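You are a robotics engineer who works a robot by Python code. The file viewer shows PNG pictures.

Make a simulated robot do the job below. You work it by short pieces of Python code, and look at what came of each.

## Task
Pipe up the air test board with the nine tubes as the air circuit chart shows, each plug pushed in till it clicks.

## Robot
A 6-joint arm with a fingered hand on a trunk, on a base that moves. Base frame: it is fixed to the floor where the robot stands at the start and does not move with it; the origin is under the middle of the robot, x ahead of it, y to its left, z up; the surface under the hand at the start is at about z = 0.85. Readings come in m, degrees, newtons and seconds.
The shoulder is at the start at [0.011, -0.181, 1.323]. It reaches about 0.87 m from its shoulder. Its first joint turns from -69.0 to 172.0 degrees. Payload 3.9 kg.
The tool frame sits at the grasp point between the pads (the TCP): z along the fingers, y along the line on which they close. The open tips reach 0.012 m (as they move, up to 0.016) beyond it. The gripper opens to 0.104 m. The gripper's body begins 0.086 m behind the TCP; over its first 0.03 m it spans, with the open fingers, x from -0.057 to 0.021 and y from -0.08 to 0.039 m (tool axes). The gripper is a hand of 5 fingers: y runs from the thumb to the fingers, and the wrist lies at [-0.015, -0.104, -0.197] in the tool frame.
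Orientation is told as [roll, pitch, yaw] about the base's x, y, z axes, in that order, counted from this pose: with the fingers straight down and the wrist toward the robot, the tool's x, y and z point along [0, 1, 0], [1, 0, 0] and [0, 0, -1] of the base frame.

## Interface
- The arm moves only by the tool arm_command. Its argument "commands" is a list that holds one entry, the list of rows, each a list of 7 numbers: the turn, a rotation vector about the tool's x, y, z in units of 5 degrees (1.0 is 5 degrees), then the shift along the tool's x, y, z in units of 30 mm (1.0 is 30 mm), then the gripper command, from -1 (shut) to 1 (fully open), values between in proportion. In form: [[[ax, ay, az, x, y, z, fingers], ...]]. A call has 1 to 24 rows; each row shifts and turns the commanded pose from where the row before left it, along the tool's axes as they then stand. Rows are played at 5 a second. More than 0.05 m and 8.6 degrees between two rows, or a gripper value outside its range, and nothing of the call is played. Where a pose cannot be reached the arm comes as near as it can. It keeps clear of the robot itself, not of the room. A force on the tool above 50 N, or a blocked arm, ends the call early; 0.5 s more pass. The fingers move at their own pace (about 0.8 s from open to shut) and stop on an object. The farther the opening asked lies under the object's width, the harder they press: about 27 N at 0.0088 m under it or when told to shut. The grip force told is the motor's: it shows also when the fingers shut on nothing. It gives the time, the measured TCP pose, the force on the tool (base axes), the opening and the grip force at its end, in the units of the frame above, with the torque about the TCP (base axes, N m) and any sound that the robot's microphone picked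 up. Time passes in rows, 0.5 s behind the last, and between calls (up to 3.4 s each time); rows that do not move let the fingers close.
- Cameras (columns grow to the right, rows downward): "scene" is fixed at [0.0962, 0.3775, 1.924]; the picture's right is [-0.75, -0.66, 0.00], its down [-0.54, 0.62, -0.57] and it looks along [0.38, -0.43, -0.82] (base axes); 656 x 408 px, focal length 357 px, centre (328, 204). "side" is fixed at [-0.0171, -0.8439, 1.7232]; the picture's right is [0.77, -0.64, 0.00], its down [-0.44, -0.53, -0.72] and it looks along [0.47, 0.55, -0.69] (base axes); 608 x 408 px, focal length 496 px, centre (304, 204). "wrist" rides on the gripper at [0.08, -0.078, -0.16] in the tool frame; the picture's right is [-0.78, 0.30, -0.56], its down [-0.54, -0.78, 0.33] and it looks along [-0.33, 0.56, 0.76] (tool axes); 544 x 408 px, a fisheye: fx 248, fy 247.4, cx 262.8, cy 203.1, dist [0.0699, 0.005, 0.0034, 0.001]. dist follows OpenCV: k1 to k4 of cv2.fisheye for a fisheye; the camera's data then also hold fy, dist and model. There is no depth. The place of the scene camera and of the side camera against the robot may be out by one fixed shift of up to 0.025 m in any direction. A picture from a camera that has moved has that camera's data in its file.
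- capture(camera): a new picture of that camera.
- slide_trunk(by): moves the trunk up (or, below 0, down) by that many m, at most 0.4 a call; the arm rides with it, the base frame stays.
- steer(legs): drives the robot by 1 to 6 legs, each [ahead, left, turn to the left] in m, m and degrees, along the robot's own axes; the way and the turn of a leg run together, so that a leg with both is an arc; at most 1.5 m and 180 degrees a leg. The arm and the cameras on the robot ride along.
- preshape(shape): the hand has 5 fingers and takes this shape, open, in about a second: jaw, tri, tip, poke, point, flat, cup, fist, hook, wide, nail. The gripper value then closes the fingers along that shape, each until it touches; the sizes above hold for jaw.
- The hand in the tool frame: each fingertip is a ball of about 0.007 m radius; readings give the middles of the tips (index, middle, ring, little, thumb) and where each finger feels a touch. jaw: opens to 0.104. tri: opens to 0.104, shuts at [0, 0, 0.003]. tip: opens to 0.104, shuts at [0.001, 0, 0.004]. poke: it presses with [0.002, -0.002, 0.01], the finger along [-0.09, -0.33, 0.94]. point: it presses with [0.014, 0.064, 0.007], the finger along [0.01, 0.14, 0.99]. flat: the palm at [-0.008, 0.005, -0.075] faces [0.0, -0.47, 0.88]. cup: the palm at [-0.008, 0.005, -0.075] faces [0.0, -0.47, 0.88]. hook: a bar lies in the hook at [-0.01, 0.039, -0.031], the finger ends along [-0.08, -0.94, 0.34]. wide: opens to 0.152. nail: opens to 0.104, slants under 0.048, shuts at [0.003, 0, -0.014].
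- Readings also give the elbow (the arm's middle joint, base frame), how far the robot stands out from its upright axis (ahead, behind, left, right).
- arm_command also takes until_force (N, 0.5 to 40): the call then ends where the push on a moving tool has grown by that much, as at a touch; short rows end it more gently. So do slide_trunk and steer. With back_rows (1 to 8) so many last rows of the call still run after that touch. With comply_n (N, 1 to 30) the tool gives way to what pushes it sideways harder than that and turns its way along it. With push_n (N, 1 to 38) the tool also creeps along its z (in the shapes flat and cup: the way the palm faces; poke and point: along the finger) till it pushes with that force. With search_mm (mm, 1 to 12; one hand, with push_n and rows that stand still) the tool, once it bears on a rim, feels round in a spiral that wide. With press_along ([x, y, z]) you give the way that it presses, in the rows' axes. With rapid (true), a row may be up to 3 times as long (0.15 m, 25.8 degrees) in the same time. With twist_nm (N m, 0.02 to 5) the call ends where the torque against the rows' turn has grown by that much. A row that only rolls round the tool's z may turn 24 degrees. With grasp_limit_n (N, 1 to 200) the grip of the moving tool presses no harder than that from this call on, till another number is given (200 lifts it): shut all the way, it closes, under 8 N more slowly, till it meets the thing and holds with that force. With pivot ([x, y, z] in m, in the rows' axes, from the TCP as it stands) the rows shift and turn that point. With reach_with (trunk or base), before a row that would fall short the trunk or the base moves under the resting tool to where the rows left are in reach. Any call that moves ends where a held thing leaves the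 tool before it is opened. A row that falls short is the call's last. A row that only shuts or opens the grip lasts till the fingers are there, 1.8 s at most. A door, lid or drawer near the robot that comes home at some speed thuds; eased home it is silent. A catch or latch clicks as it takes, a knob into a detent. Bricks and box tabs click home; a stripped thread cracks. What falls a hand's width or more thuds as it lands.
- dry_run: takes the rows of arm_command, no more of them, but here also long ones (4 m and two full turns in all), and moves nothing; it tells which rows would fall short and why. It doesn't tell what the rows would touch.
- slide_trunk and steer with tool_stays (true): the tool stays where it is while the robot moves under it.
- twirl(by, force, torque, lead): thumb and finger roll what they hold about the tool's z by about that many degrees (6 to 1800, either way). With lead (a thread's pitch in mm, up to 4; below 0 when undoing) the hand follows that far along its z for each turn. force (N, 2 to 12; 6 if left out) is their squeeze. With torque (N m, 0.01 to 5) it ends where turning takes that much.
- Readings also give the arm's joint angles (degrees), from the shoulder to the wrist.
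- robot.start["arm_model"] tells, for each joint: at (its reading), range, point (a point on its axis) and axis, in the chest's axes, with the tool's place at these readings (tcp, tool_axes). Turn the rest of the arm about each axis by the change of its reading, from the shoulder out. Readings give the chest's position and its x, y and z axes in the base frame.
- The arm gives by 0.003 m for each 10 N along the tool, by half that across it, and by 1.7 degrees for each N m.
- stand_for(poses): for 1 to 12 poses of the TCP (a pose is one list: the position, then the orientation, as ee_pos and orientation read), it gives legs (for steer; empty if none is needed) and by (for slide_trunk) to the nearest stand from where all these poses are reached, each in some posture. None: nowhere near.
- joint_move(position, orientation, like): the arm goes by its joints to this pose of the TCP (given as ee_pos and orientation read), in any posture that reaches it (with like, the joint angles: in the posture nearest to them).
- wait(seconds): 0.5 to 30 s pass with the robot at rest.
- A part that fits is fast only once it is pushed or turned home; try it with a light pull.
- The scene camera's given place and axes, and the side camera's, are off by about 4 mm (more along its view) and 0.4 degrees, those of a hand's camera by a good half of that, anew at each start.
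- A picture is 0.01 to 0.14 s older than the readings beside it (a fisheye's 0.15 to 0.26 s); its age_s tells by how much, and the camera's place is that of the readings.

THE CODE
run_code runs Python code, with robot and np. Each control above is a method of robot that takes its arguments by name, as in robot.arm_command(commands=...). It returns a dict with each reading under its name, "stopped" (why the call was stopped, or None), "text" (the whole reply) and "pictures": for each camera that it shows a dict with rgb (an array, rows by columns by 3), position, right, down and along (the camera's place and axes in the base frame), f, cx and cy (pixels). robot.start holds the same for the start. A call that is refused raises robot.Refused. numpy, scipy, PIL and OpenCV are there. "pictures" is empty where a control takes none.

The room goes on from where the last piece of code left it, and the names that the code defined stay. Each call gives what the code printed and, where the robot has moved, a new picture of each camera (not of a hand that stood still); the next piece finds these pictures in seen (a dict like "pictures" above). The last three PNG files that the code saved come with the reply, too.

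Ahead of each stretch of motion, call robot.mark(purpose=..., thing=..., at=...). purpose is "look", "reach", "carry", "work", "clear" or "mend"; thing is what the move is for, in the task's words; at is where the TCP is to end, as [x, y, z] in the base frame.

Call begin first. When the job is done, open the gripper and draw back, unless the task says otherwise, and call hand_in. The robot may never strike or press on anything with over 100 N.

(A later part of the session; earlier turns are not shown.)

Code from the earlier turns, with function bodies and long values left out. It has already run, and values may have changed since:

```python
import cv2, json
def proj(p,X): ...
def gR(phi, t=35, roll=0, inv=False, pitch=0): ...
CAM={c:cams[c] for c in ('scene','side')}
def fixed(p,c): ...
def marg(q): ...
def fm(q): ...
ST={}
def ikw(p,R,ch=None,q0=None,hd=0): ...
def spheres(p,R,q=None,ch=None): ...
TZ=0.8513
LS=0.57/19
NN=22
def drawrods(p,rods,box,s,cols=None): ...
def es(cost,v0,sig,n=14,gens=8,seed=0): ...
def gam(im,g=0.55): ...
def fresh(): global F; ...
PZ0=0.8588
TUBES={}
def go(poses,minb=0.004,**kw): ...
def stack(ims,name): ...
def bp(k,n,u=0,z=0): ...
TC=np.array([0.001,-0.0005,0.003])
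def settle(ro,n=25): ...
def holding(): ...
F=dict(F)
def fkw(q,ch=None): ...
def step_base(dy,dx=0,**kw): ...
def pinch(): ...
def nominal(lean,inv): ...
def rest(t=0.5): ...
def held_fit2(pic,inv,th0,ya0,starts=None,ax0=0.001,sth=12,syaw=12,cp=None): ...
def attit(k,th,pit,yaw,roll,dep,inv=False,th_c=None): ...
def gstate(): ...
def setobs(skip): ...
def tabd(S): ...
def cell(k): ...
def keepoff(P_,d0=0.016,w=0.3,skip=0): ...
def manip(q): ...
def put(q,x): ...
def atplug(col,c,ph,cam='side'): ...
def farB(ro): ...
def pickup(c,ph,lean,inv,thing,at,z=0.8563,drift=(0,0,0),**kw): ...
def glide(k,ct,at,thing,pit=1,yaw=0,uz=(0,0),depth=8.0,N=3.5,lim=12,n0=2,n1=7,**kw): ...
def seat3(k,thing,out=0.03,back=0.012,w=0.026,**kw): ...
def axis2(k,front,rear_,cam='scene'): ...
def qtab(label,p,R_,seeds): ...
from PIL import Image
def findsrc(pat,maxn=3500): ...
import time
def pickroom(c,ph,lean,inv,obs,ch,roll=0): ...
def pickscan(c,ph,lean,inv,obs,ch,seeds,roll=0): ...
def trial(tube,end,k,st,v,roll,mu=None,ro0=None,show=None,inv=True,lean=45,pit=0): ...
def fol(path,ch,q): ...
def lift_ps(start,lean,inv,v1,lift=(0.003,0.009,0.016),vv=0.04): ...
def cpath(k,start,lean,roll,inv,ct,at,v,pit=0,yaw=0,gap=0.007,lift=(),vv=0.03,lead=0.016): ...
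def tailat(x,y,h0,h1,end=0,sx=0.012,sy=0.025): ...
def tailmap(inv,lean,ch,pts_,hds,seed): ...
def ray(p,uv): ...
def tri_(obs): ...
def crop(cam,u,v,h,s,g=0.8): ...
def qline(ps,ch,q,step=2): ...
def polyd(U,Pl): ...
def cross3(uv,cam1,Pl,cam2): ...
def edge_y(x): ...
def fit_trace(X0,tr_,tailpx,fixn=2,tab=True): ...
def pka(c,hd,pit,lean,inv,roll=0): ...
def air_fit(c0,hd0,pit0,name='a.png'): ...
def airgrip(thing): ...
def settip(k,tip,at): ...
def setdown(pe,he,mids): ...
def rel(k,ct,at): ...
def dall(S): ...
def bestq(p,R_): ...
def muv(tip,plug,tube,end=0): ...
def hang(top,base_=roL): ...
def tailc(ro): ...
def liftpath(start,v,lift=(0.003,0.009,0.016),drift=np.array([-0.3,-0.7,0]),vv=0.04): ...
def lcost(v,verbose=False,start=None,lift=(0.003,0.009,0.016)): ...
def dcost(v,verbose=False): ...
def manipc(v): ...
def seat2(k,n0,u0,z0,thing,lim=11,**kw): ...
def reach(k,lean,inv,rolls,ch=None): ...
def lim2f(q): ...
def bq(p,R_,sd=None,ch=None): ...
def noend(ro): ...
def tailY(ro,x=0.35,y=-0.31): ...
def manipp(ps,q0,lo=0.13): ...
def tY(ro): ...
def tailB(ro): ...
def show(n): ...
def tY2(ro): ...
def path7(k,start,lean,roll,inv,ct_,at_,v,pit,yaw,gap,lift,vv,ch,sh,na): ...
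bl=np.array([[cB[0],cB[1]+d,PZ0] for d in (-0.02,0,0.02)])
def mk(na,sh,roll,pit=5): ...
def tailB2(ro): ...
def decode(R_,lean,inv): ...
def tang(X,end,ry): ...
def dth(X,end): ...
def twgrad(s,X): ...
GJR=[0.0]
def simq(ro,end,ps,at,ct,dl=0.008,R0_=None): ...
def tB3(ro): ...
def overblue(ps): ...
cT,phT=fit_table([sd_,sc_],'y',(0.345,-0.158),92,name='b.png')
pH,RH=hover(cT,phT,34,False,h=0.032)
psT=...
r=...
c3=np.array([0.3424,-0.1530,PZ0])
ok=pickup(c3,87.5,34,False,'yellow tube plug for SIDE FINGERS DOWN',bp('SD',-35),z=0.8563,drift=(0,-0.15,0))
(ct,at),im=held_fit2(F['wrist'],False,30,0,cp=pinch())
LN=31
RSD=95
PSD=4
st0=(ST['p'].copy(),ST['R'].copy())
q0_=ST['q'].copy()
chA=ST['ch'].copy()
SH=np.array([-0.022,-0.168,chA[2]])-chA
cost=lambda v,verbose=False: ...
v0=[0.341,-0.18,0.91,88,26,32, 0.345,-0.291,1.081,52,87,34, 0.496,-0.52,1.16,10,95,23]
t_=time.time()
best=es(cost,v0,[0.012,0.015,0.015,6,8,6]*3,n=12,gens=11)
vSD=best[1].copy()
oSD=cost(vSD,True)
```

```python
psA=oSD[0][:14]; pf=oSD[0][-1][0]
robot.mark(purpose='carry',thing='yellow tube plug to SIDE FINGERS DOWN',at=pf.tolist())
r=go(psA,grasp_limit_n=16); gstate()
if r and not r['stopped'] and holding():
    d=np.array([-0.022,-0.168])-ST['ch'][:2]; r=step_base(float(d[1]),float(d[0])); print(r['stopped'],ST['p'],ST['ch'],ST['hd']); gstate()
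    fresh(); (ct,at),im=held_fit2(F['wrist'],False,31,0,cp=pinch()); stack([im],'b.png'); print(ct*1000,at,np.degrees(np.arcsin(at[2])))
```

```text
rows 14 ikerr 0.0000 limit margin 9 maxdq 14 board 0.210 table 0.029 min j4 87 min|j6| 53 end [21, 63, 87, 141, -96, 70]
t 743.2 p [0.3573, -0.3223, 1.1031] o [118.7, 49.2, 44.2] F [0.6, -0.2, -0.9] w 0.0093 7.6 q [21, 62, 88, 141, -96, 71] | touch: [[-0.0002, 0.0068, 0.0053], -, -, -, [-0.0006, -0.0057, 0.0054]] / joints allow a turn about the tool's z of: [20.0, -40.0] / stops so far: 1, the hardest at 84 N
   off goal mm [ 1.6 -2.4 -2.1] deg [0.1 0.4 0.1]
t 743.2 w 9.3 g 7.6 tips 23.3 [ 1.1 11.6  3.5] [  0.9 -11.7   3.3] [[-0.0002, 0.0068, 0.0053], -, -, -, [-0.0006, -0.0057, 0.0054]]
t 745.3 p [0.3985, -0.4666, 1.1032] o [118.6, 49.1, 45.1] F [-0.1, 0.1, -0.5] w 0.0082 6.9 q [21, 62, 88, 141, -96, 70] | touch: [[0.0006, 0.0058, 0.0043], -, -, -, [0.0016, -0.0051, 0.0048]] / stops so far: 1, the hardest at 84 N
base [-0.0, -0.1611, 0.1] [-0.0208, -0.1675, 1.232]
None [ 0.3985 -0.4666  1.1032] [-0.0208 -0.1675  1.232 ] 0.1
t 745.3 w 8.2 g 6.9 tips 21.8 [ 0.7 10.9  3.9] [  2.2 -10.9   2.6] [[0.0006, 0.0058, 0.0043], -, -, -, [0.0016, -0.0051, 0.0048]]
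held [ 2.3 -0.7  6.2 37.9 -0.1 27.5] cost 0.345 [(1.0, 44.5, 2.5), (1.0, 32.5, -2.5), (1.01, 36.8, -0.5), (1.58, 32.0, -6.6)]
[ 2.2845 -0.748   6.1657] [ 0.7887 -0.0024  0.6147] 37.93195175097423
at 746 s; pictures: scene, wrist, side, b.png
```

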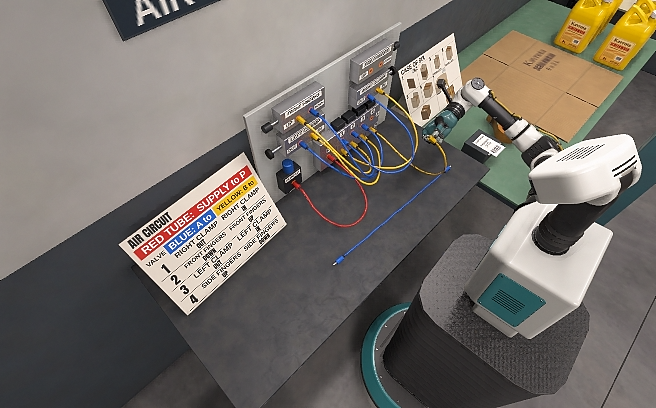

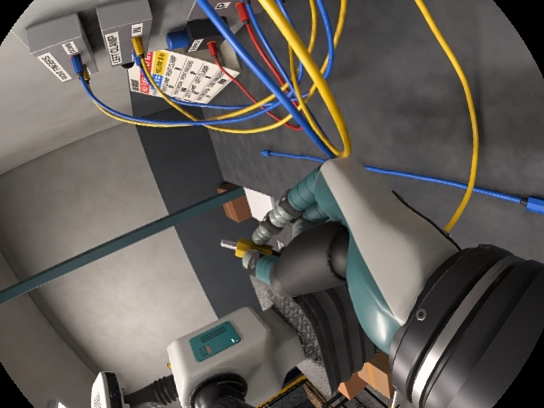

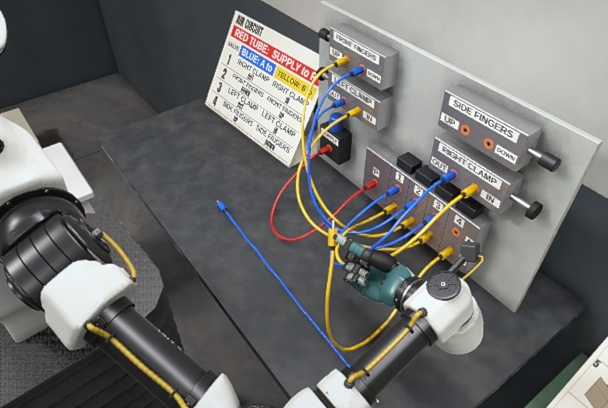

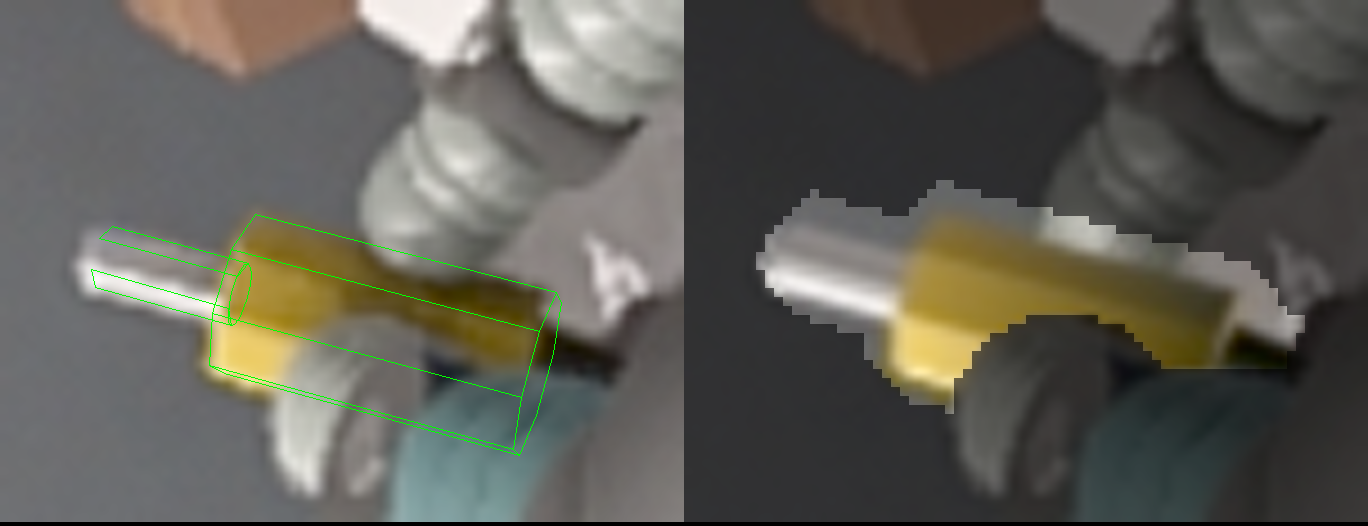

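```python
Fo=F; fresh()
box=(205,205,295,285)
Image.fromarray(np.hstack([cv2.resize(gam(f_['wrist']['rgb'][box[1]:box[3],box[0]:box[2]],0.7),None,fx=9,fy=9,interpolation=cv2.INTER_CUBIC) for f_ in (Fo,F)])).save('a.png')
u,v=proj(CAM['side'],ST['p'])[0]; u2,v2=proj(CAM['scene'],ST['p'])[0]
Image.fromarray(np.hstack([cv2.resize(F['side']['rgb'][int(v)-22:int(v)+22,int(u)-22:int(u)+22],None,fx=18,fy=18,interpolation=cv2.INTER_CUBIC),cv2.resize(F['scene']['rgb'][int(v2)-11:int(v2)+11,int(u2)-11:int(u2)+11],None,fx=36,fy=36,interpolation=cv2.INTER_CUBIC)])).save('b.png')
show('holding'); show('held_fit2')
```

```text
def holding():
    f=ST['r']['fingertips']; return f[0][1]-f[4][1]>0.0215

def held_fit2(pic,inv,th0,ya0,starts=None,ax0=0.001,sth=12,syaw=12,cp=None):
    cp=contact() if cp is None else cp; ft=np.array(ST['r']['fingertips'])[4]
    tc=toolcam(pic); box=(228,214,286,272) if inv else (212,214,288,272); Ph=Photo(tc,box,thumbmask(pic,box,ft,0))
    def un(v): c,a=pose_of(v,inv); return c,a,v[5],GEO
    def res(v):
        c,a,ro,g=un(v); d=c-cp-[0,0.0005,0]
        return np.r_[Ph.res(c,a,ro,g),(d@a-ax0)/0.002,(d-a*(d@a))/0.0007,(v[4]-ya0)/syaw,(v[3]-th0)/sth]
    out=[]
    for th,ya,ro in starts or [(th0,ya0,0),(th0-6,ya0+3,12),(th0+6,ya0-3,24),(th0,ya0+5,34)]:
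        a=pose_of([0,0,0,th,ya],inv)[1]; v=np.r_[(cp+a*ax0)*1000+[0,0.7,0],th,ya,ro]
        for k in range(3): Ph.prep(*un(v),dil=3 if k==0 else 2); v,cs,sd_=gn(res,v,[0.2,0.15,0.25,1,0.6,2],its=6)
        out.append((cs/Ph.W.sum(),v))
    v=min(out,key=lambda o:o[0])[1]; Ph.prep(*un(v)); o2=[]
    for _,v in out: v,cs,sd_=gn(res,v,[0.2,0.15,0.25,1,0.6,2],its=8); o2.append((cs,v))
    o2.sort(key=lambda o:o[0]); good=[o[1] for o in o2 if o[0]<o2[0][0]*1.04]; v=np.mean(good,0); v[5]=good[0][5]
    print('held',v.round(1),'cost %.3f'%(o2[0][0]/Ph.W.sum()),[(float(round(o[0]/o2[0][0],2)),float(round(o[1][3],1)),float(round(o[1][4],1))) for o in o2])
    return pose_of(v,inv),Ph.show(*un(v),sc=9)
at 749 s; pictures: a.png, b.png
```

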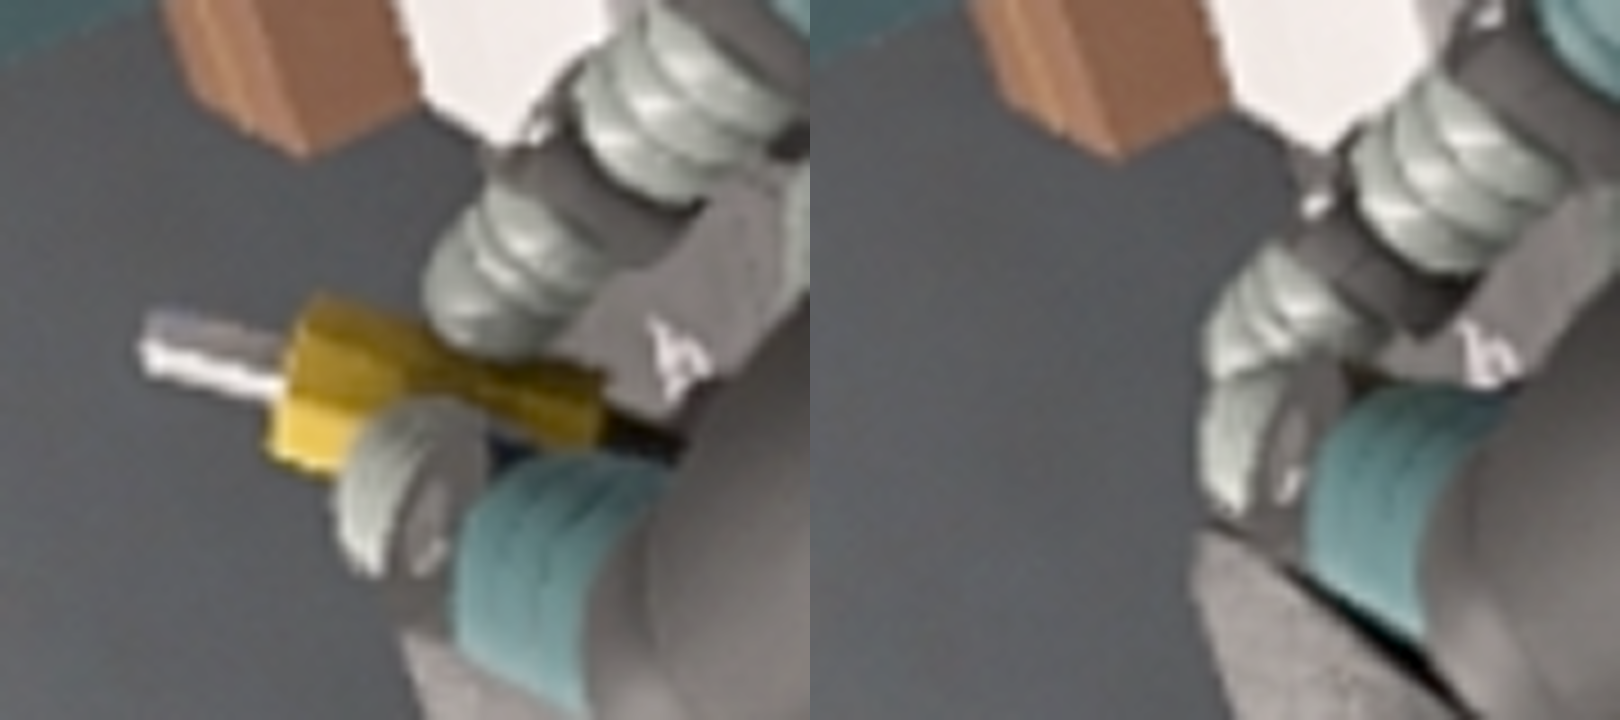

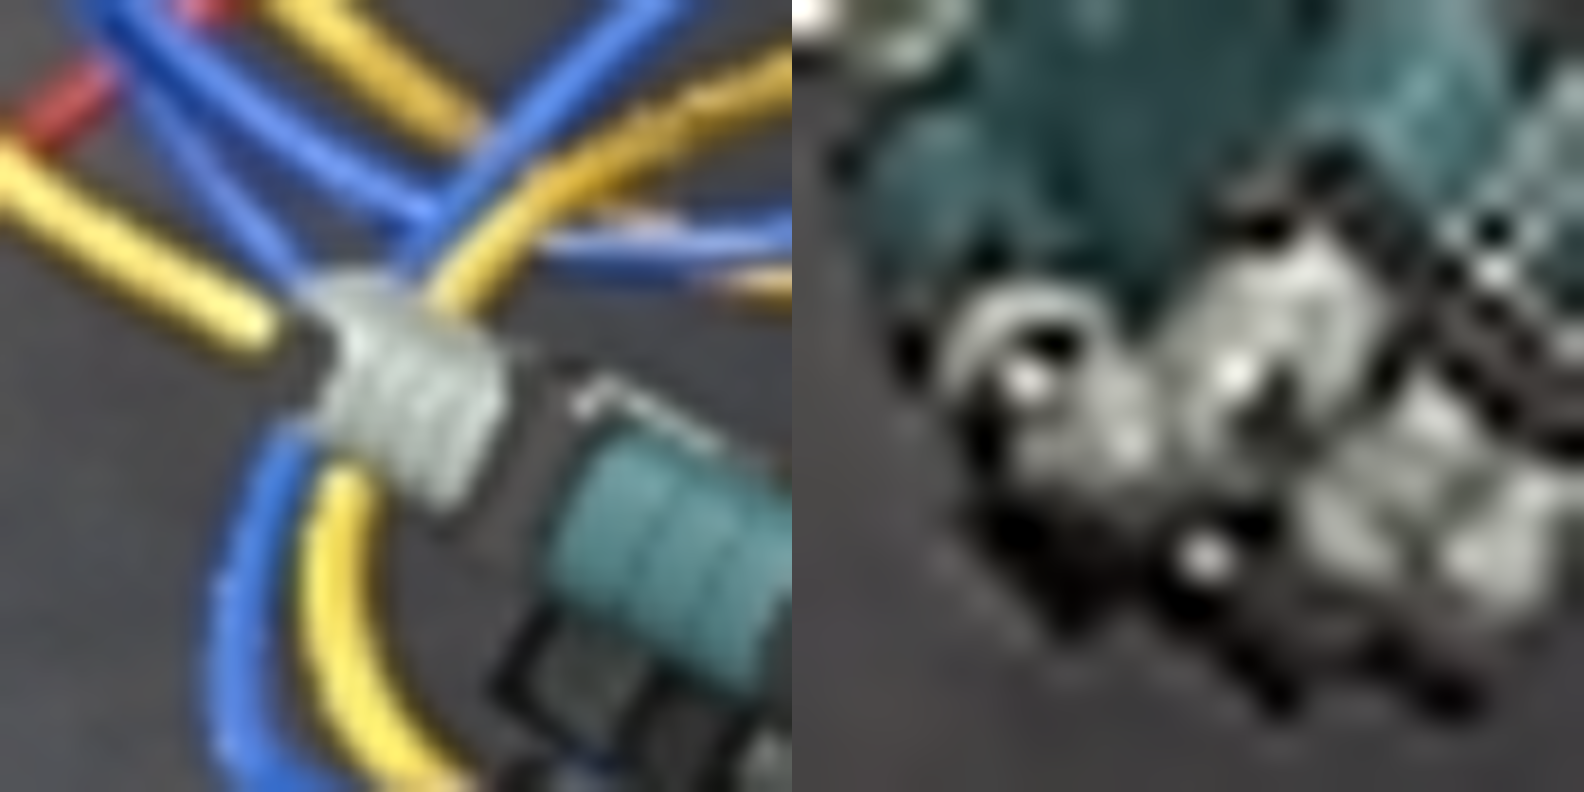

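```python
fresh(); sc_,sd_=fixed(F['scene'],'scene'),fixed(F['side'],'side')
Image.fromarray(cv2.resize(F['scene']['rgb'][60:330,280:560],None,fx=4.5,fy=4.5,interpolation=cv2.INTER_CUBIC)).save('a.png')
Image.fromarray(cv2.resize(F['side']['rgb'],None,fx=2.4,fy=2.4,interpolation=cv2.INTER_CUBIC)).save('b.png')
Image.fromarray(cv2.resize(F['wrist']['rgb'],None,fx=2.4,fy=2.4,interpolation=cv2.INTER_CUBIC)).save('c.png')
```

```text
at 749 s; pictures: a.png, b.png, c.png
```

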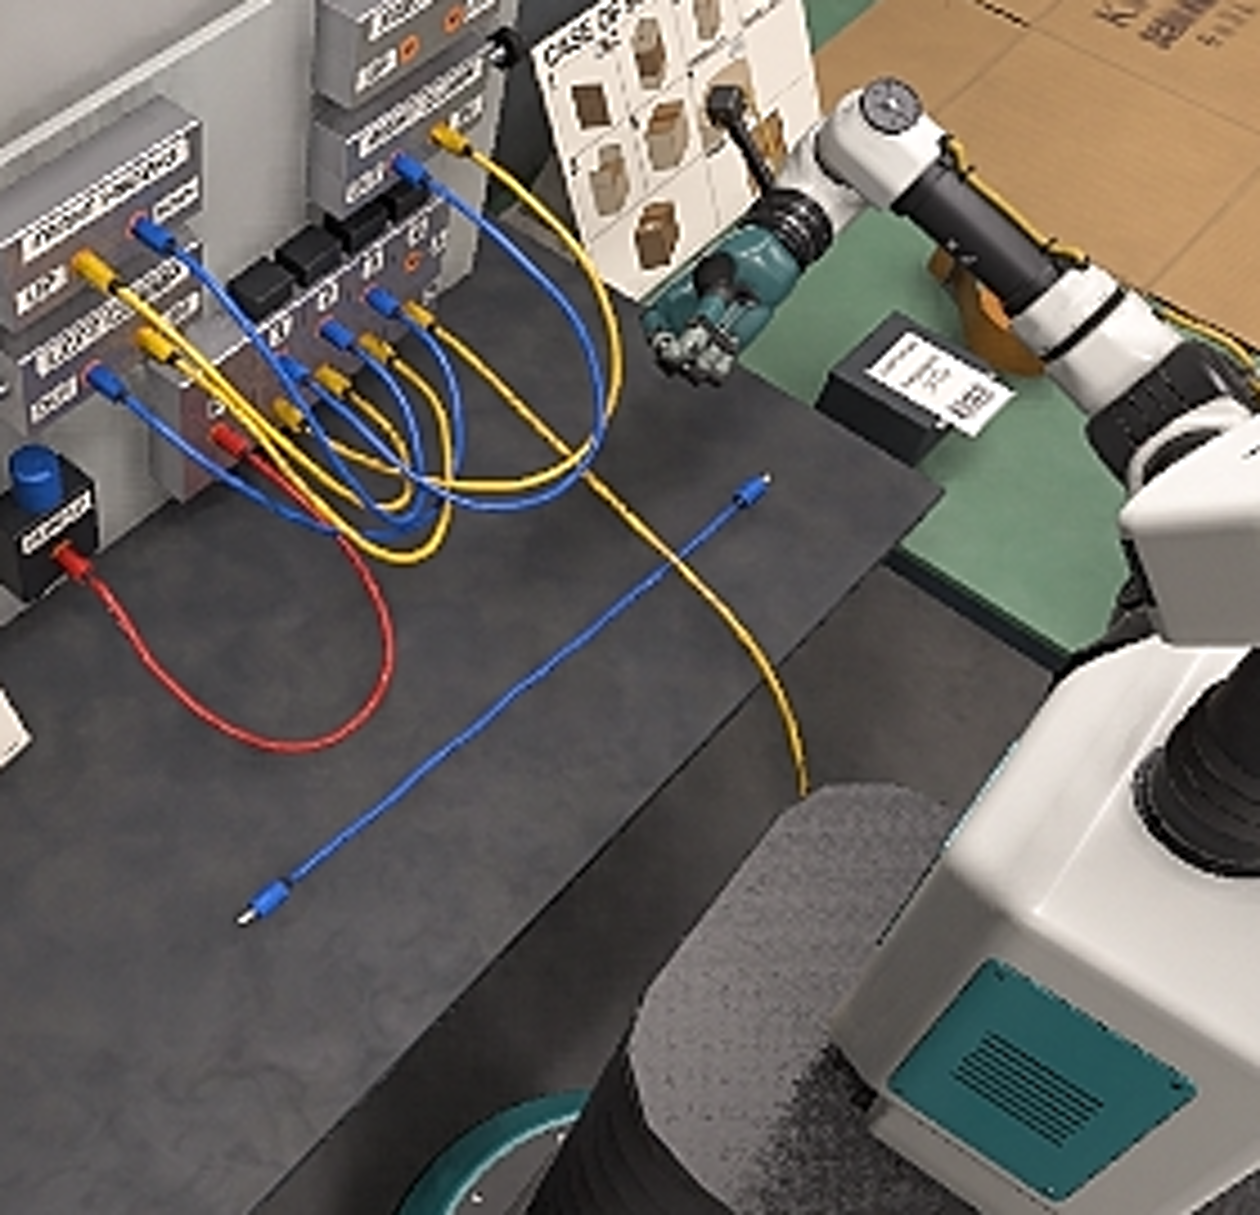

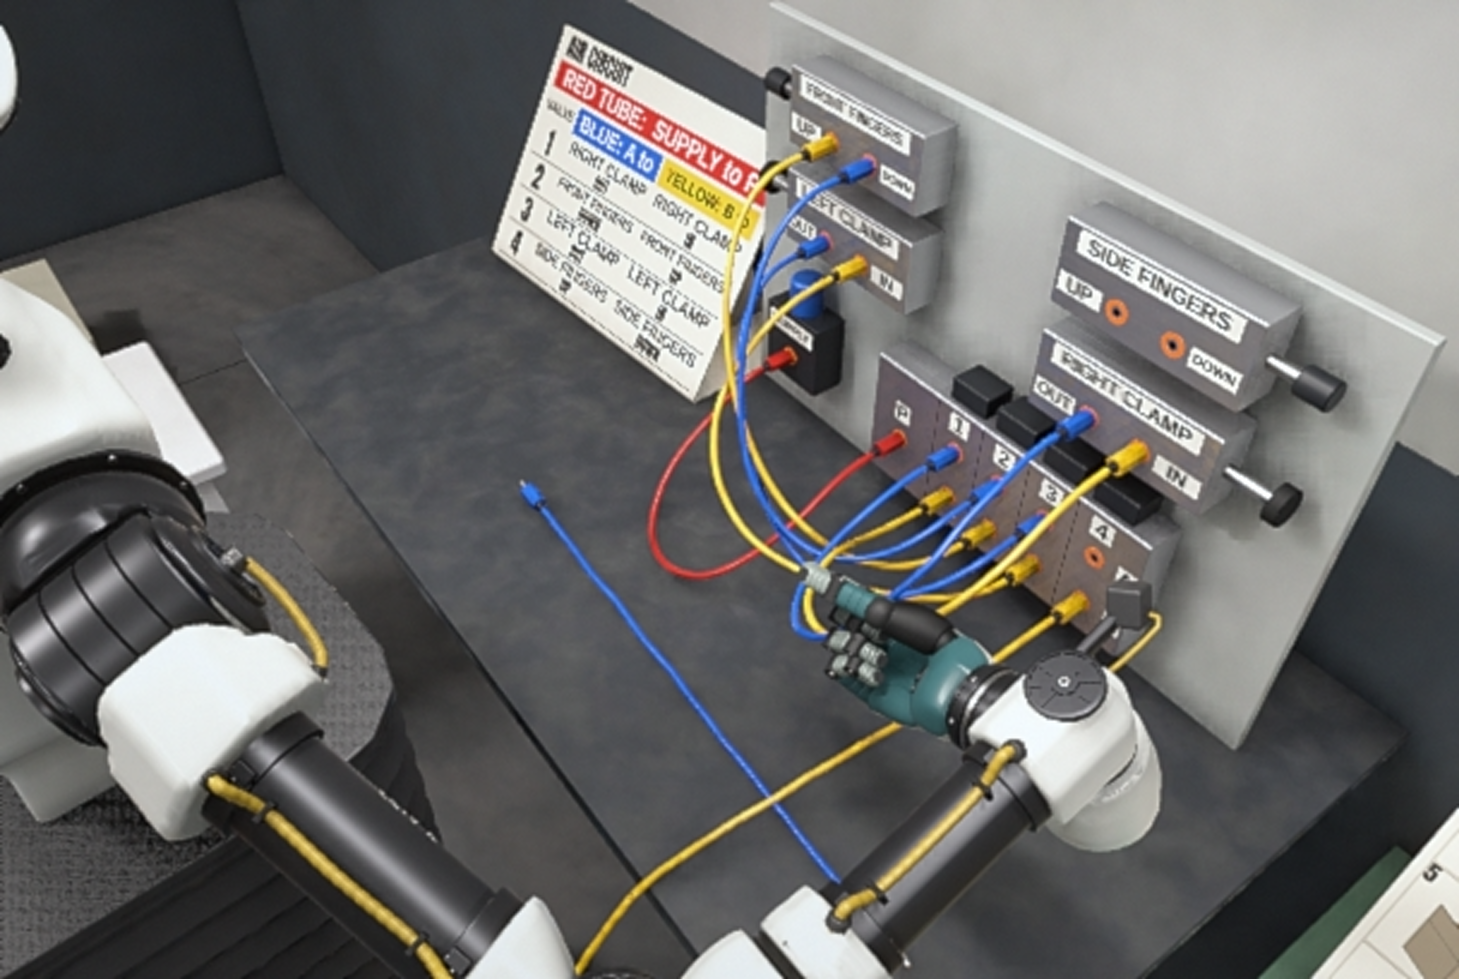

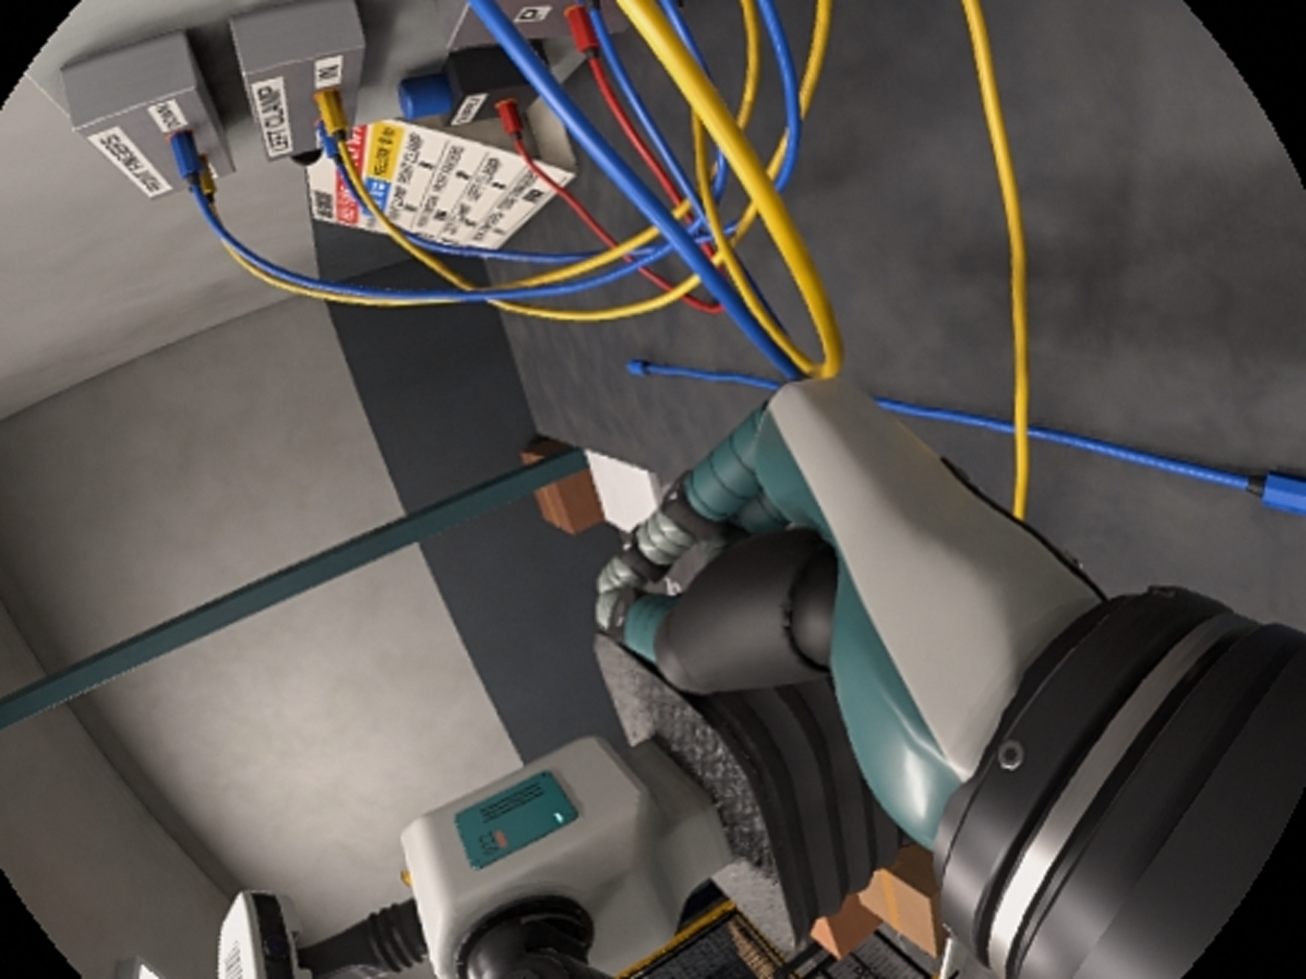

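```python
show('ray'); 
def ontab(p,uv,z=TZ+0.003):
    d=ray(p,np.array(uv,float)); d=np.ravel(d); return p['position']+d*(z-p['position'][2])/d[2]
print(ontab(sc_,(430.4,185.1)),ontab(sc_,(451,209)),ontab(sd_,(770/2.4,800/2.4)),ontab(sd_,(640/2.4,888/2.4)))
ro=TUBES['Y4'].copy(); ro.tw=None; e1=ontab(sc_,(451,209)); d=e1-ro.X[-2]; d[2]=0; d/=np.linalg.norm(d)
for i in range(NN-3,-1,-1): ro.X[i]=ro.X[i+1]+d*LS; ro.X[i,2]=max(0.856,ro.X[i+1,2]-0.008)
setobs('Y4'); settle(ro,150); print(ro.X[:10].round(3).tolist())
Image.fromarray(np.hstack([drawrods(sc_,[ro.X],(350,110,510,280),5),cv2.resize(drawrods(sd_,[ro.X],(200,196,480,408),4),(1122,850))])).save('a.png'); roH=ro
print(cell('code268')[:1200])
```

```text
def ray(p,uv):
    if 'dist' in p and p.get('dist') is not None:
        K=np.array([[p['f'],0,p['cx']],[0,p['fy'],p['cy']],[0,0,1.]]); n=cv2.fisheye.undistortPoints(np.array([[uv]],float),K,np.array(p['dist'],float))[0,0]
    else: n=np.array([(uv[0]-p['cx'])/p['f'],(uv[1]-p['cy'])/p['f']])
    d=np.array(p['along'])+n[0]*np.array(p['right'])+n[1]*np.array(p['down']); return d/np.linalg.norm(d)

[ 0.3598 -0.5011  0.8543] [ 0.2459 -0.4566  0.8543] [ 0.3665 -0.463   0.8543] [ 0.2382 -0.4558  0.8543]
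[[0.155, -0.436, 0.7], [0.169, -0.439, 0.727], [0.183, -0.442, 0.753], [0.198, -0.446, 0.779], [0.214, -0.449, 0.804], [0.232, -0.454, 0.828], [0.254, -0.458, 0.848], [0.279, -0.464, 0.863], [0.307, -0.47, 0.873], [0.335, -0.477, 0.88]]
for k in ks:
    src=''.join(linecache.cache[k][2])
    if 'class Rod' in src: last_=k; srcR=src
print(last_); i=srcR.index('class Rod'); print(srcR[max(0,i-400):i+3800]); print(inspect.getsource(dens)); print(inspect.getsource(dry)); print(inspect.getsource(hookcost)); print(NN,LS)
at 749 s; pictures: a.png
```

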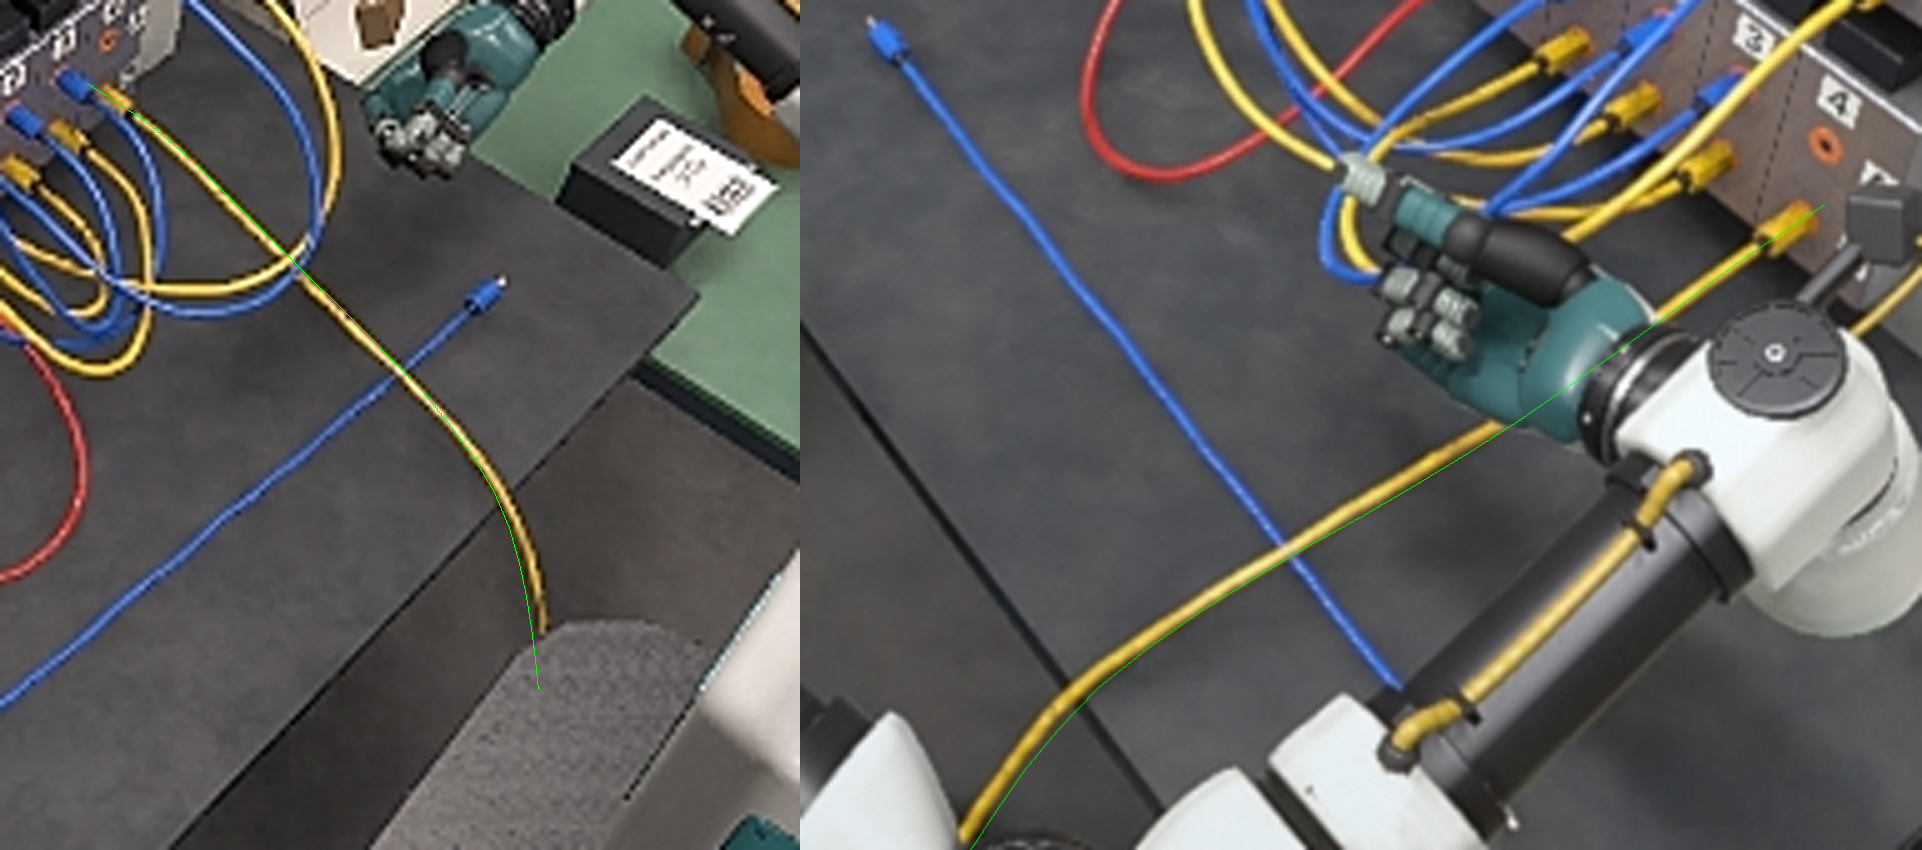

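```python
cH=np.array([0.160,-0.439,0.733]); hdH,pitH=169,-58
rg=np.random.RandomState(1); SD_=[put(ST['q'],np.array([rg.uniform(-50,80),rg.uniform(0,90),rg.uniform(60,130),rg.uniform(-140,140),rg.uniform(-100,-30),rg.uniform(-150,150)])) for i in range(10)]
def allq(p,R_,ch):
    o=[]
    for s in SD_:
        q,e=ikw(p,R_,ch,s)
        if e<0.002 and marg(q)>2 and not any(np.abs(q-k).max()<3 for k in o): o.append(q)
    return o
t_=time.time()
for cx,cy in ((-0.04,0.05),(-0.04,-0.05),(-0.2,-0.12),(-0.2,0.0)):
    ch=np.array([cx,cy,1.232]); print('chest',cx,cy)
    for inv,le in ((False,32),(True,42)):
        for rl in ((-25,0,30,60,90) if not inv else (-90,-60,-30,0,25)):
            R_=gR(hdH,le,rl,inv,pitch=pitH); p=cH-R_@TC; qs_=allq(p,R_,ch)
            print('  ','inv' if inv else 'nrm',rl,'wrist',(p+R_@[-0.015,-0.104,-0.197]).round(2),' | '.join('%s m%.2f t%d'%(fm(q),manip(q),tabd(spheres(p,R_,q,ch)).min()*1000) for q in qs_))
print(time.time()-t_)
```

```text
chest -0.04 0.05
   nrm -25 wrist [ 0.11 -0.59  0.89] [-32, 70, 66, 145, -78, -164] m0.17 t63 | [-29, 58, 48, -46, 88, 3] m0.16 t63
   nrm 0 wrist [ 0.07 -0.53  0.92] 
   nrm 30 wrist [ 0.06 -0.43  0.94] 
   nrm 60 wrist [ 0.1  -0.34  0.92] [-57, 55, 115, -15, -46, 16] m0.12 t29
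   nrm 90 wrist [ 0.17 -0.28  0.89] [-30, 24, 107, -28, -75, -2] m0.38 t10
   inv -90 wrist [ 0.11 -0.59  0.89] [-35, 71, 69, 138, -57, -19] m0.16 t31
   inv -60 wrist [ 0.07 -0.51  0.93] 
   inv -30 wrist [ 0.07 -0.41  0.94] 
   inv 0 wrist [ 0.11 -0.32  0.92] [-50, 46, 116, -9, -74, 146] m0.19 t54
   inv 25 wrist [ 0.17 -0.28  0.89] [-29, 24, 106, -27, -96, 139] m0.36 t18
chest -0.04 -0.05
   nrm -25 wrist [ 0.11 -0.59  0.89] [-50, 79, 89, 159, -55, -168] m0.14 t62 | [-47, 61, 77, -36, 65, 6] m0.17 t63
   nrm 0 wrist [ 0.07 -0.53  0.92] 
   nrm 30 wrist [ 0.06 -0.43  0.94] 
   nrm 60 wrist [ 0.1  -0.34  0.92] [-44, 19, 124, -19, -57, -21] m0.29 t29
   nrm 90 wrist [ 0.17 -0.28  0.89] [-27, 2, 109, -47, -75, -12] m0.41 t10
   inv -90 wrist [ 0.11 -0.59  0.89] [-52, 81, 92, 151, -32, -20] m0.10 t31
   inv -60 wrist [ 0.07 -0.51  0.93] 
   inv -30 wrist [ 0.07 -0.41  0.94] 
   inv 0 wrist [ 0.11 -0.32  0.92] [-40, 15, 121, -29, -80, 123] m0.33 t54
   inv 25 wrist [ 0.17 -0.28  0.89] [-26, 3, 108, -48, -96, 130] m0.44 t18
chest -0.2 -0.12
   nrm -25 wrist [ 0.11 -0.59  0.89] [-12, 51, 93, 109, -67, -123] m0.29 t63
   nrm 0 wrist [ 0.07 -0.53  0.92] [-25, 50, 114, 74, -43, -84] m0.24 t58 | [-22, 49, 90, -83, 44, 63] m0.28 t58
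   nrm 30 wrist [ 0.06 -0.43  0.94] [-21, 21, 120, 18, -61, -55] m0.32 t45
   nrm 60 wrist [ 0.1  -0.34  0.92] [-11, -3, 108, -27, -68, -43] m0.40 t29
   nrm 90 wrist [ 0.17 -0.28  0.89] [1, -9, 86, -57, -78, -15] m0.43 t10
   inv -90 wrist [ 0.11 -0.59  0.89] [-12, 47, 95, 83, -59, 30] m0.30 t31
   inv -60 wrist [ 0.07 -0.51  0.93] [-24, 40, 113, 36, -55, 77] m0.31 t56 | [-22, 55, 95, -119, 42, -118] m0.24 t56
   inv -30 wrist [ 0.07 -0.41  0.94] [-18, 15, 116, -7, -76, 92] m0.35 t77
   inv 0 wrist [ 0.11 -0.32  0.92] [-9, -4, 103, -43, -85, 107] m0.44 t54
   inv 25 wrist [ 0.17 -0.28  0.89] [2, -8, 85, -60, -98, 127] m0.47 t18
chest -0.2 0.0
   nrm -25 wrist [ 0.11 -0.59  0.89] [1, 54, 65, 114, -85, -139] m0.20 t63
   nrm 0 wrist [ 0.07 -0.53  0.92] [-24, 66, 94, 112, -41, -113] m0.19 t58
   nrm 30 wrist [ 0.06 -0.43  0.94] [-28, 51, 110, 37, -40, -45] m0.25 t45
   nrm 60 wrist [ 0.1  -0.34  0.92] [-13, 23, 106, -6, -66, -33] m0.38 t29
   nrm 90 wrist [ 0.17 -0.28  0.89] [1, 9, 86, -39, -77, -16] m0.42 t10
   inv -90 wrist [ 0.11 -0.59  0.89] [0, 53, 68, 97, -69, 8] m0.21 t31
   inv -60 wrist [ 0.07 -0.51  0.93] [-27, 60, 99, 62, -38, 67] m0.21 t56
   inv -30 wrist [ 0.07 -0.41  0.94] [-24, 43, 108, 14, -62, 106] m0.28 t77
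   inv 0 wrist [ 0.11 -0.32  0.92] [-10, 20, 101, -21, -85, 113] m0.40 t54
   inv 25 wrist [ 0.17 -0.28  0.89] [2, 9, 84, -42, -97, 126] m0.45 t18
5.164408206939697
at 749 s; pictures: none, as the robot has not moved
```

```python
TUBES['Y4']=roH; eH=roH.X[1]; aH=(roH.X[0]-roH.X[1])/LS; hdH=np.degrees(np.arctan2(aH[1],aH[0])); pitH=np.degrees(np.arcsin(aH[2])); print(eH,hdH,pitH)
chL=np.array([-0.03,0.04,1.232]); LN=32; RP=72
RHg=gR(hdH,LN,RP,False,pitch=pitH); stH=(eH-RHg@nominal(LN,False)[0],RHg); qHg=ikw(*stH,chL,put(ST['q'],np.array([-35,30,110,-25,-70,0.])))[0]; print(fm(qHg),tabd(spheres(*stH,qHg,chL)).min())
cost=lambda v,verbose=False: cc6('Y4',0,'SD',stH,LN,False,chL,v,-82,pit=4,q0=qHg,gap=0.013,cap=(14,42),lift=(),tw=0.3,vv=0.04,verbose=verbose)
v0=[0.10,-0.44,0.84,170,78,-20, 0.15,-0.47,1.08,172,88,65, 0.38,-0.53,1.27,175,95,140]
t_=time.time(); print(cost(v0)); best=es(cost,v0,[0.02,0.02,0.02,8,8,10]*3,n=10,gens=8); print(best[0],best[1].round(3).tolist(),time.time()-t_)
vF=best[1].copy(); oF=cost(vF,True)
if not np.isscalar(oF): qline(oF[0],chL,qHg,3)
```

```text
[ 0.1693 -0.4393  0.7268] 167.2618234688061 -61.60949665152897
[-43, 33, 113, -22, -58, 3] 0.01447939793569154
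82.8682312401722
80.30610408701571 [0.086, -0.435, 0.847, 167.273, 74.511, -12.153, 0.127, -0.479, 1.053, 163.614, 92.0, 59.505, 0.343, -0.52, 1.233, 168.566, 107.698, 120.843] 8.582033157348633
at 749 s; pictures: none, as the robot has not moved
```

```python
def dec2(R_,lean,inv):
    a=R_@nominal(lean,inv)[1]; el=np.degrees(np.arctan2(a[2],-a[0])); el=el+360*(el<-90); sd=np.degrees(np.arcsin(a[1])); y=R_[:,1]; nrm=np.cross([0,1,0],a); nrm/=np.linalg.norm(nrm); bi=np.cross(a,nrm)
    return el,sd,np.degrees(np.arctan2(y@bi,y@nrm))
for chL in (np.array([-0.03,0.04,1.232]),np.array([-0.10,0.0,1.232])):
    qHg=ikw(*stH,chL,put(ST['q'],np.array([-35,30,110,-25,-70,0.])))[0]; pE,RE=attit('SD',32,0,0,-85,-12,False); qE=ikw(pE,RE,chL,put(ST['q'],np.array([48,24,53,-100,-51,103.])))[0]
    for s in np.linspace(0,1,9):
        q=qHg+(qE-qHg)*s; p,R_=fkw(q,chL); print(fm(q),p.round(3),np.round(dec2(R_,32,False)),'m%.2f'%manip(q))
chL=np.array([-0.03,0.04,1.232]); qHg=ikw(*stH,chL,put(ST['q'],np.array([-35,30,110,-25,-70,0.])))[0]
ps=cpath('SD',stH,32,-82,False,*nominal(32,False),v0,4,0,0.013,(),0.04); qline(ps,chL,qHg,2)
```

```text
[-43, 33, 113, -22, -58, 3] [ 0.171 -0.437  0.728] [-62.   6. 173.] m0.29
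[-32, 33, 105, -32, -57, 16] [ 0.25  -0.468  0.757] [ -79.    4. -178.] m0.35
[-21, 32, 98, -43, -56, 30] [ 0.324 -0.492  0.798] [ 265.    0. -172.] m0.35
[-10, 32, 91, -53, -55, 43] [ 0.393 -0.511  0.85 ] [ 249.   -3. -169.] m0.34
[2, 31, 83, -63, -53, 56] [ 0.455 -0.524  0.911] [ 234.   -6. -168.] m0.32
[13, 31, 76, -73, -52, 69] [ 0.51  -0.532  0.979] [ 219.   -8. -169.] m0.31
[24, 30, 69, -83, -51, 83] [ 0.557 -0.535  1.053] [ 205.   -9. -171.] m0.29
[35, 29, 61, -94, -50, 96] [ 0.597 -0.534  1.131] [ 192.   -7. -173.] m0.27
[46, 29, 54, -104, -48, 109] [ 0.629 -0.529  1.211] [ 180.   -4. -175.] m0.25
[-26, 19, 110, -24, -65, -15] [ 0.171 -0.437  0.728] [-62.   6. 173.] m0.39
[-15, 19, 100, -36, -63, 2] [ 0.24  -0.473  0.758] [ -78.    4. -174.] m0.39
[-4, 20, 90, -49, -62, 19] [ 0.308 -0.502  0.8  ] [ 267.   -1. -165.] m0.37
[7, 20, 80, -61, -60, 36] [ 0.374 -0.523  0.854] [ 251.   -7. -161.] m0.35
[18, 20, 70, -73, -59, 53] [ 0.436 -0.537  0.916] [ 235.  -12. -160.] m0.33
[29, 20, 59, -85, -58, 70] [ 0.494 -0.545  0.986] [ 219.  -15. -163.] m0.29
[40, 21, 49, -97, -56, 87] [ 0.546 -0.546  1.06 ] [ 204.  -14. -168.] m0.26
[51, 21, 39, -109, -55, 104] [ 0.591 -0.54   1.136] [ 191.  -10. -172.] m0.22
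[62, 21, 29, -121, -53, 121] [ 0.629 -0.529  1.211] [ 180.   -4. -175.] m0.16
0 [ 0.16 -0.44  0.74] [-44, 36, 116, -17, -64, 0] e0.000 m0.26
2 [ 0.14 -0.44  0.78] [-45, 47, 125, 0, -82, -4] e0.000 m0.13
4 [ 0.13 -0.44  0.82] [-48, 67, 131, 22, -92, 2] e0.000 m0.01
6 [ 0.12 -0.44  0.86] [-41, 72, 132, 38, -105, -4] e0.002 m0.00
8 [ 0.12 -0.45  0.9 ] [-45, 95, 132, 64, -99, 1] e0.000 m0.07
10 [ 0.12 -0.45  0.94] [-50, 114, 128, 84, -92, -5] e0.000 m0.14
12 [ 0.13 -0.46  0.98] [-54, 127, 124, 98, -92, -15] e0.000 m0.21
14 [ 0.14 -0.46  1.02] [-58, 134, 119, 107, -98, -27] e0.000 m0.27
16 [ 0.16 -0.47  1.06] [-59, 137, 116, 111, -108, -38] e0.000 m0.32
18 [ 0.19 -0.48  1.1 ] [-60, 138, 115, 110, -115, -49] e0.029 m0.34
20 [ 0.23 -0.49  1.14] [-60, 139, 114, 106, -115, -62] e0.101 m0.34
22 [ 0.27 -0.5   1.18] [-59, 140, 113, 97, -115, -79] e0.167 m0.33
24 [ 0.31 -0.51  1.21] [-57, 138, 115, 79, -115, -102] e0.222 m0.30
26 [ 0.37 -0.52  1.23] [-53, 131, 115, 42, -115, -142] e0.252 m0.25
28 [ 0.43 -0.53  1.25] [-50, 127, 103, 11, -115, -172] e0.139 m0.26
30 [ 0.51 -0.53  1.24] [-54, 134, 93, 12, -115, -172] e0.099 m0.31
32 [ 0.59 -0.53  1.22] [-60, 142, 81, 17, -103, -172] e0.133 m0.36
34 [ 0.63 -0.53  1.21] [-64, 146, 72, 21, -94, -172] e0.152 m0.35
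at 749 s; pictures: none, as the robot has not moved
```

```python
def dec3(R_,lean,inv):
    a=R_@nominal(lean,inv)[1]; hd,rl,pit=decode(R_,lean,inv); return hd%360,rl,pit
for chL in (np.array([-0.03,0.04,1.232]),np.array([-0.12,-0.02,1.232]),np.array([-0.20,-0.12,1.232])):
  for rl in (10,):
    RHg=gR(hdH,42,rl,True,pitch=pitH); stH=(eH-RHg@nominal(42,True)[0],RHg)
    qHg,e=ikw(*stH,chL,put(ST['q'],np.array([-35,30,110,-25,-85,135.]))); pE,RE=attit('SD',42,0,0,-85,-12,True); qE,e2=ikw(pE,RE,chL,put(ST['q'],np.array([55,10,70,-45,-87,-137.]))); print(chL,e,e2,tabd(spheres(*stH,qHg,chL)).min())
    for s in np.linspace(0,1,9):
        q=qHg+(qE-qHg)*s; p,R_=fkw(q,chL); print('  ',fm(q),p.round(3),np.round(dec3(R_,42,True)),'m%.2f'%manip(q))
```

```text
[-0.03   0.04   1.232] 7.434091336150242e-08 7.181639587889782e-07 0.03685016143738667
   [-40, 31, 112, -21, -83, 142] [ 0.168 -0.439  0.73 ] [167.  10. -62.] m0.31
   [-26, 30, 106, -20, -83, 106] [ 0.231 -0.446  0.73 ] [191.  13. -43.] m0.34
   [-13, 29, 100, -19, -84, 70] [ 0.291 -0.457  0.749] [210.   8. -25.] m0.37
   [1, 28, 94, -19, -84, 33] [ 0.35  -0.473  0.788] [229.  -2.  -9.] m0.38
   [14, 27, 87, -18, -85, -3] [ 0.409 -0.492  0.846] [250. -15.   4.] m0.38
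   [28, 26, 81, -17, -85, -40] [ 0.47  -0.512  0.921] [275. -32.  12.] m0.38
   [41, 25, 75, -16, -86, -76] [ 0.53  -0.528  1.008] [303. -50.  14.] m0.36
   [55, 24, 69, -16, -86, -112] [ 0.585 -0.535  1.106] [331. -68.  10.] m0.34
   [69, 23, 63, -15, -87, -149] [ 0.629 -0.529  1.21 ] [356. -85.   0.] m0.32
[-0.12  -0.02   1.232] 4.500668680058635e-06 8.611111796715812e-06 0.03685016143738667
   [-19, 13, 106, -34, -88, 125] [ 0.168 -0.439  0.73 ] [167.  10. -62.] m0.41
   [-6, 13, 95, -33, -85, 92] [ 0.237 -0.442  0.726] [191.  12. -43.] m0.44
   [7, 13, 85, -33, -83, 60] [ 0.303 -0.451  0.745] [211.   6. -25.] m0.44
   [21, 12, 75, -32, -80, 27] [ 0.366 -0.466  0.785] [231.  -3.  -9.] m0.40
   [34, 12, 64, -31, -78, -6] [ 0.428 -0.487  0.846] [253. -16.   3.] m0.35
   [47, 12, 54, -31, -76, -39] [ 0.488 -0.508  0.923] [278. -32.  12.] m0.29
   [61, 12, 44, -30, -73, -72] [ 0.544 -0.525  1.013] [305. -50.  14.] m0.23
   [74, 12, 33, -29, -71, -104] [ 0.593 -0.533  1.11 ] [332. -69.  10.] m0.17
   [87, 12, 23, -29, -68, -137] [ 0.629 -0.529  1.21 ] [356. -85.   0.] m0.11
[-0.2   -0.12   1.232] 4.575792094933187e-06 0.04586053251211519 0.03685016143738667
   [-4, -7, 94, -52, -87, 120] [ 0.168 -0.439  0.73 ] [167.  10. -62.] m0.46
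   [7, -5, 85, -50, -85, 88] [ 0.234 -0.429  0.736] [192.  10. -44.] m0.46
   [18, -4, 77, -47, -83, 57] [ 0.293 -0.429  0.761] [214.   5. -27.] m0.43
   [29, -3, 68, -45, -81, 26] [ 0.349 -0.44   0.805] [236.  -3. -11.] m0.39
   [40, -2, 59, -42, -79, -6] [ 0.403 -0.459  0.865] [259. -15.   2.] m0.34
   [52, -1, 51, -40, -76, -37] [ 0.456 -0.481  0.938] [284. -31.  11.] m0.28
   [63, 0, 42, -38, -74, -68] [ 0.506 -0.5    1.022] [311. -49.  14.] m0.23
   [74, 1, 34, -35, -72, -100] [ 0.55  -0.513  1.11 ] [337. -68.  11.] m0.18
   [85, 3, 25, -33, -70, -131] [ 0.582 -0.517  1.199] [  0. -84.   1.] m0.13
at 749 s; pictures: none, as the robot has not moved
```

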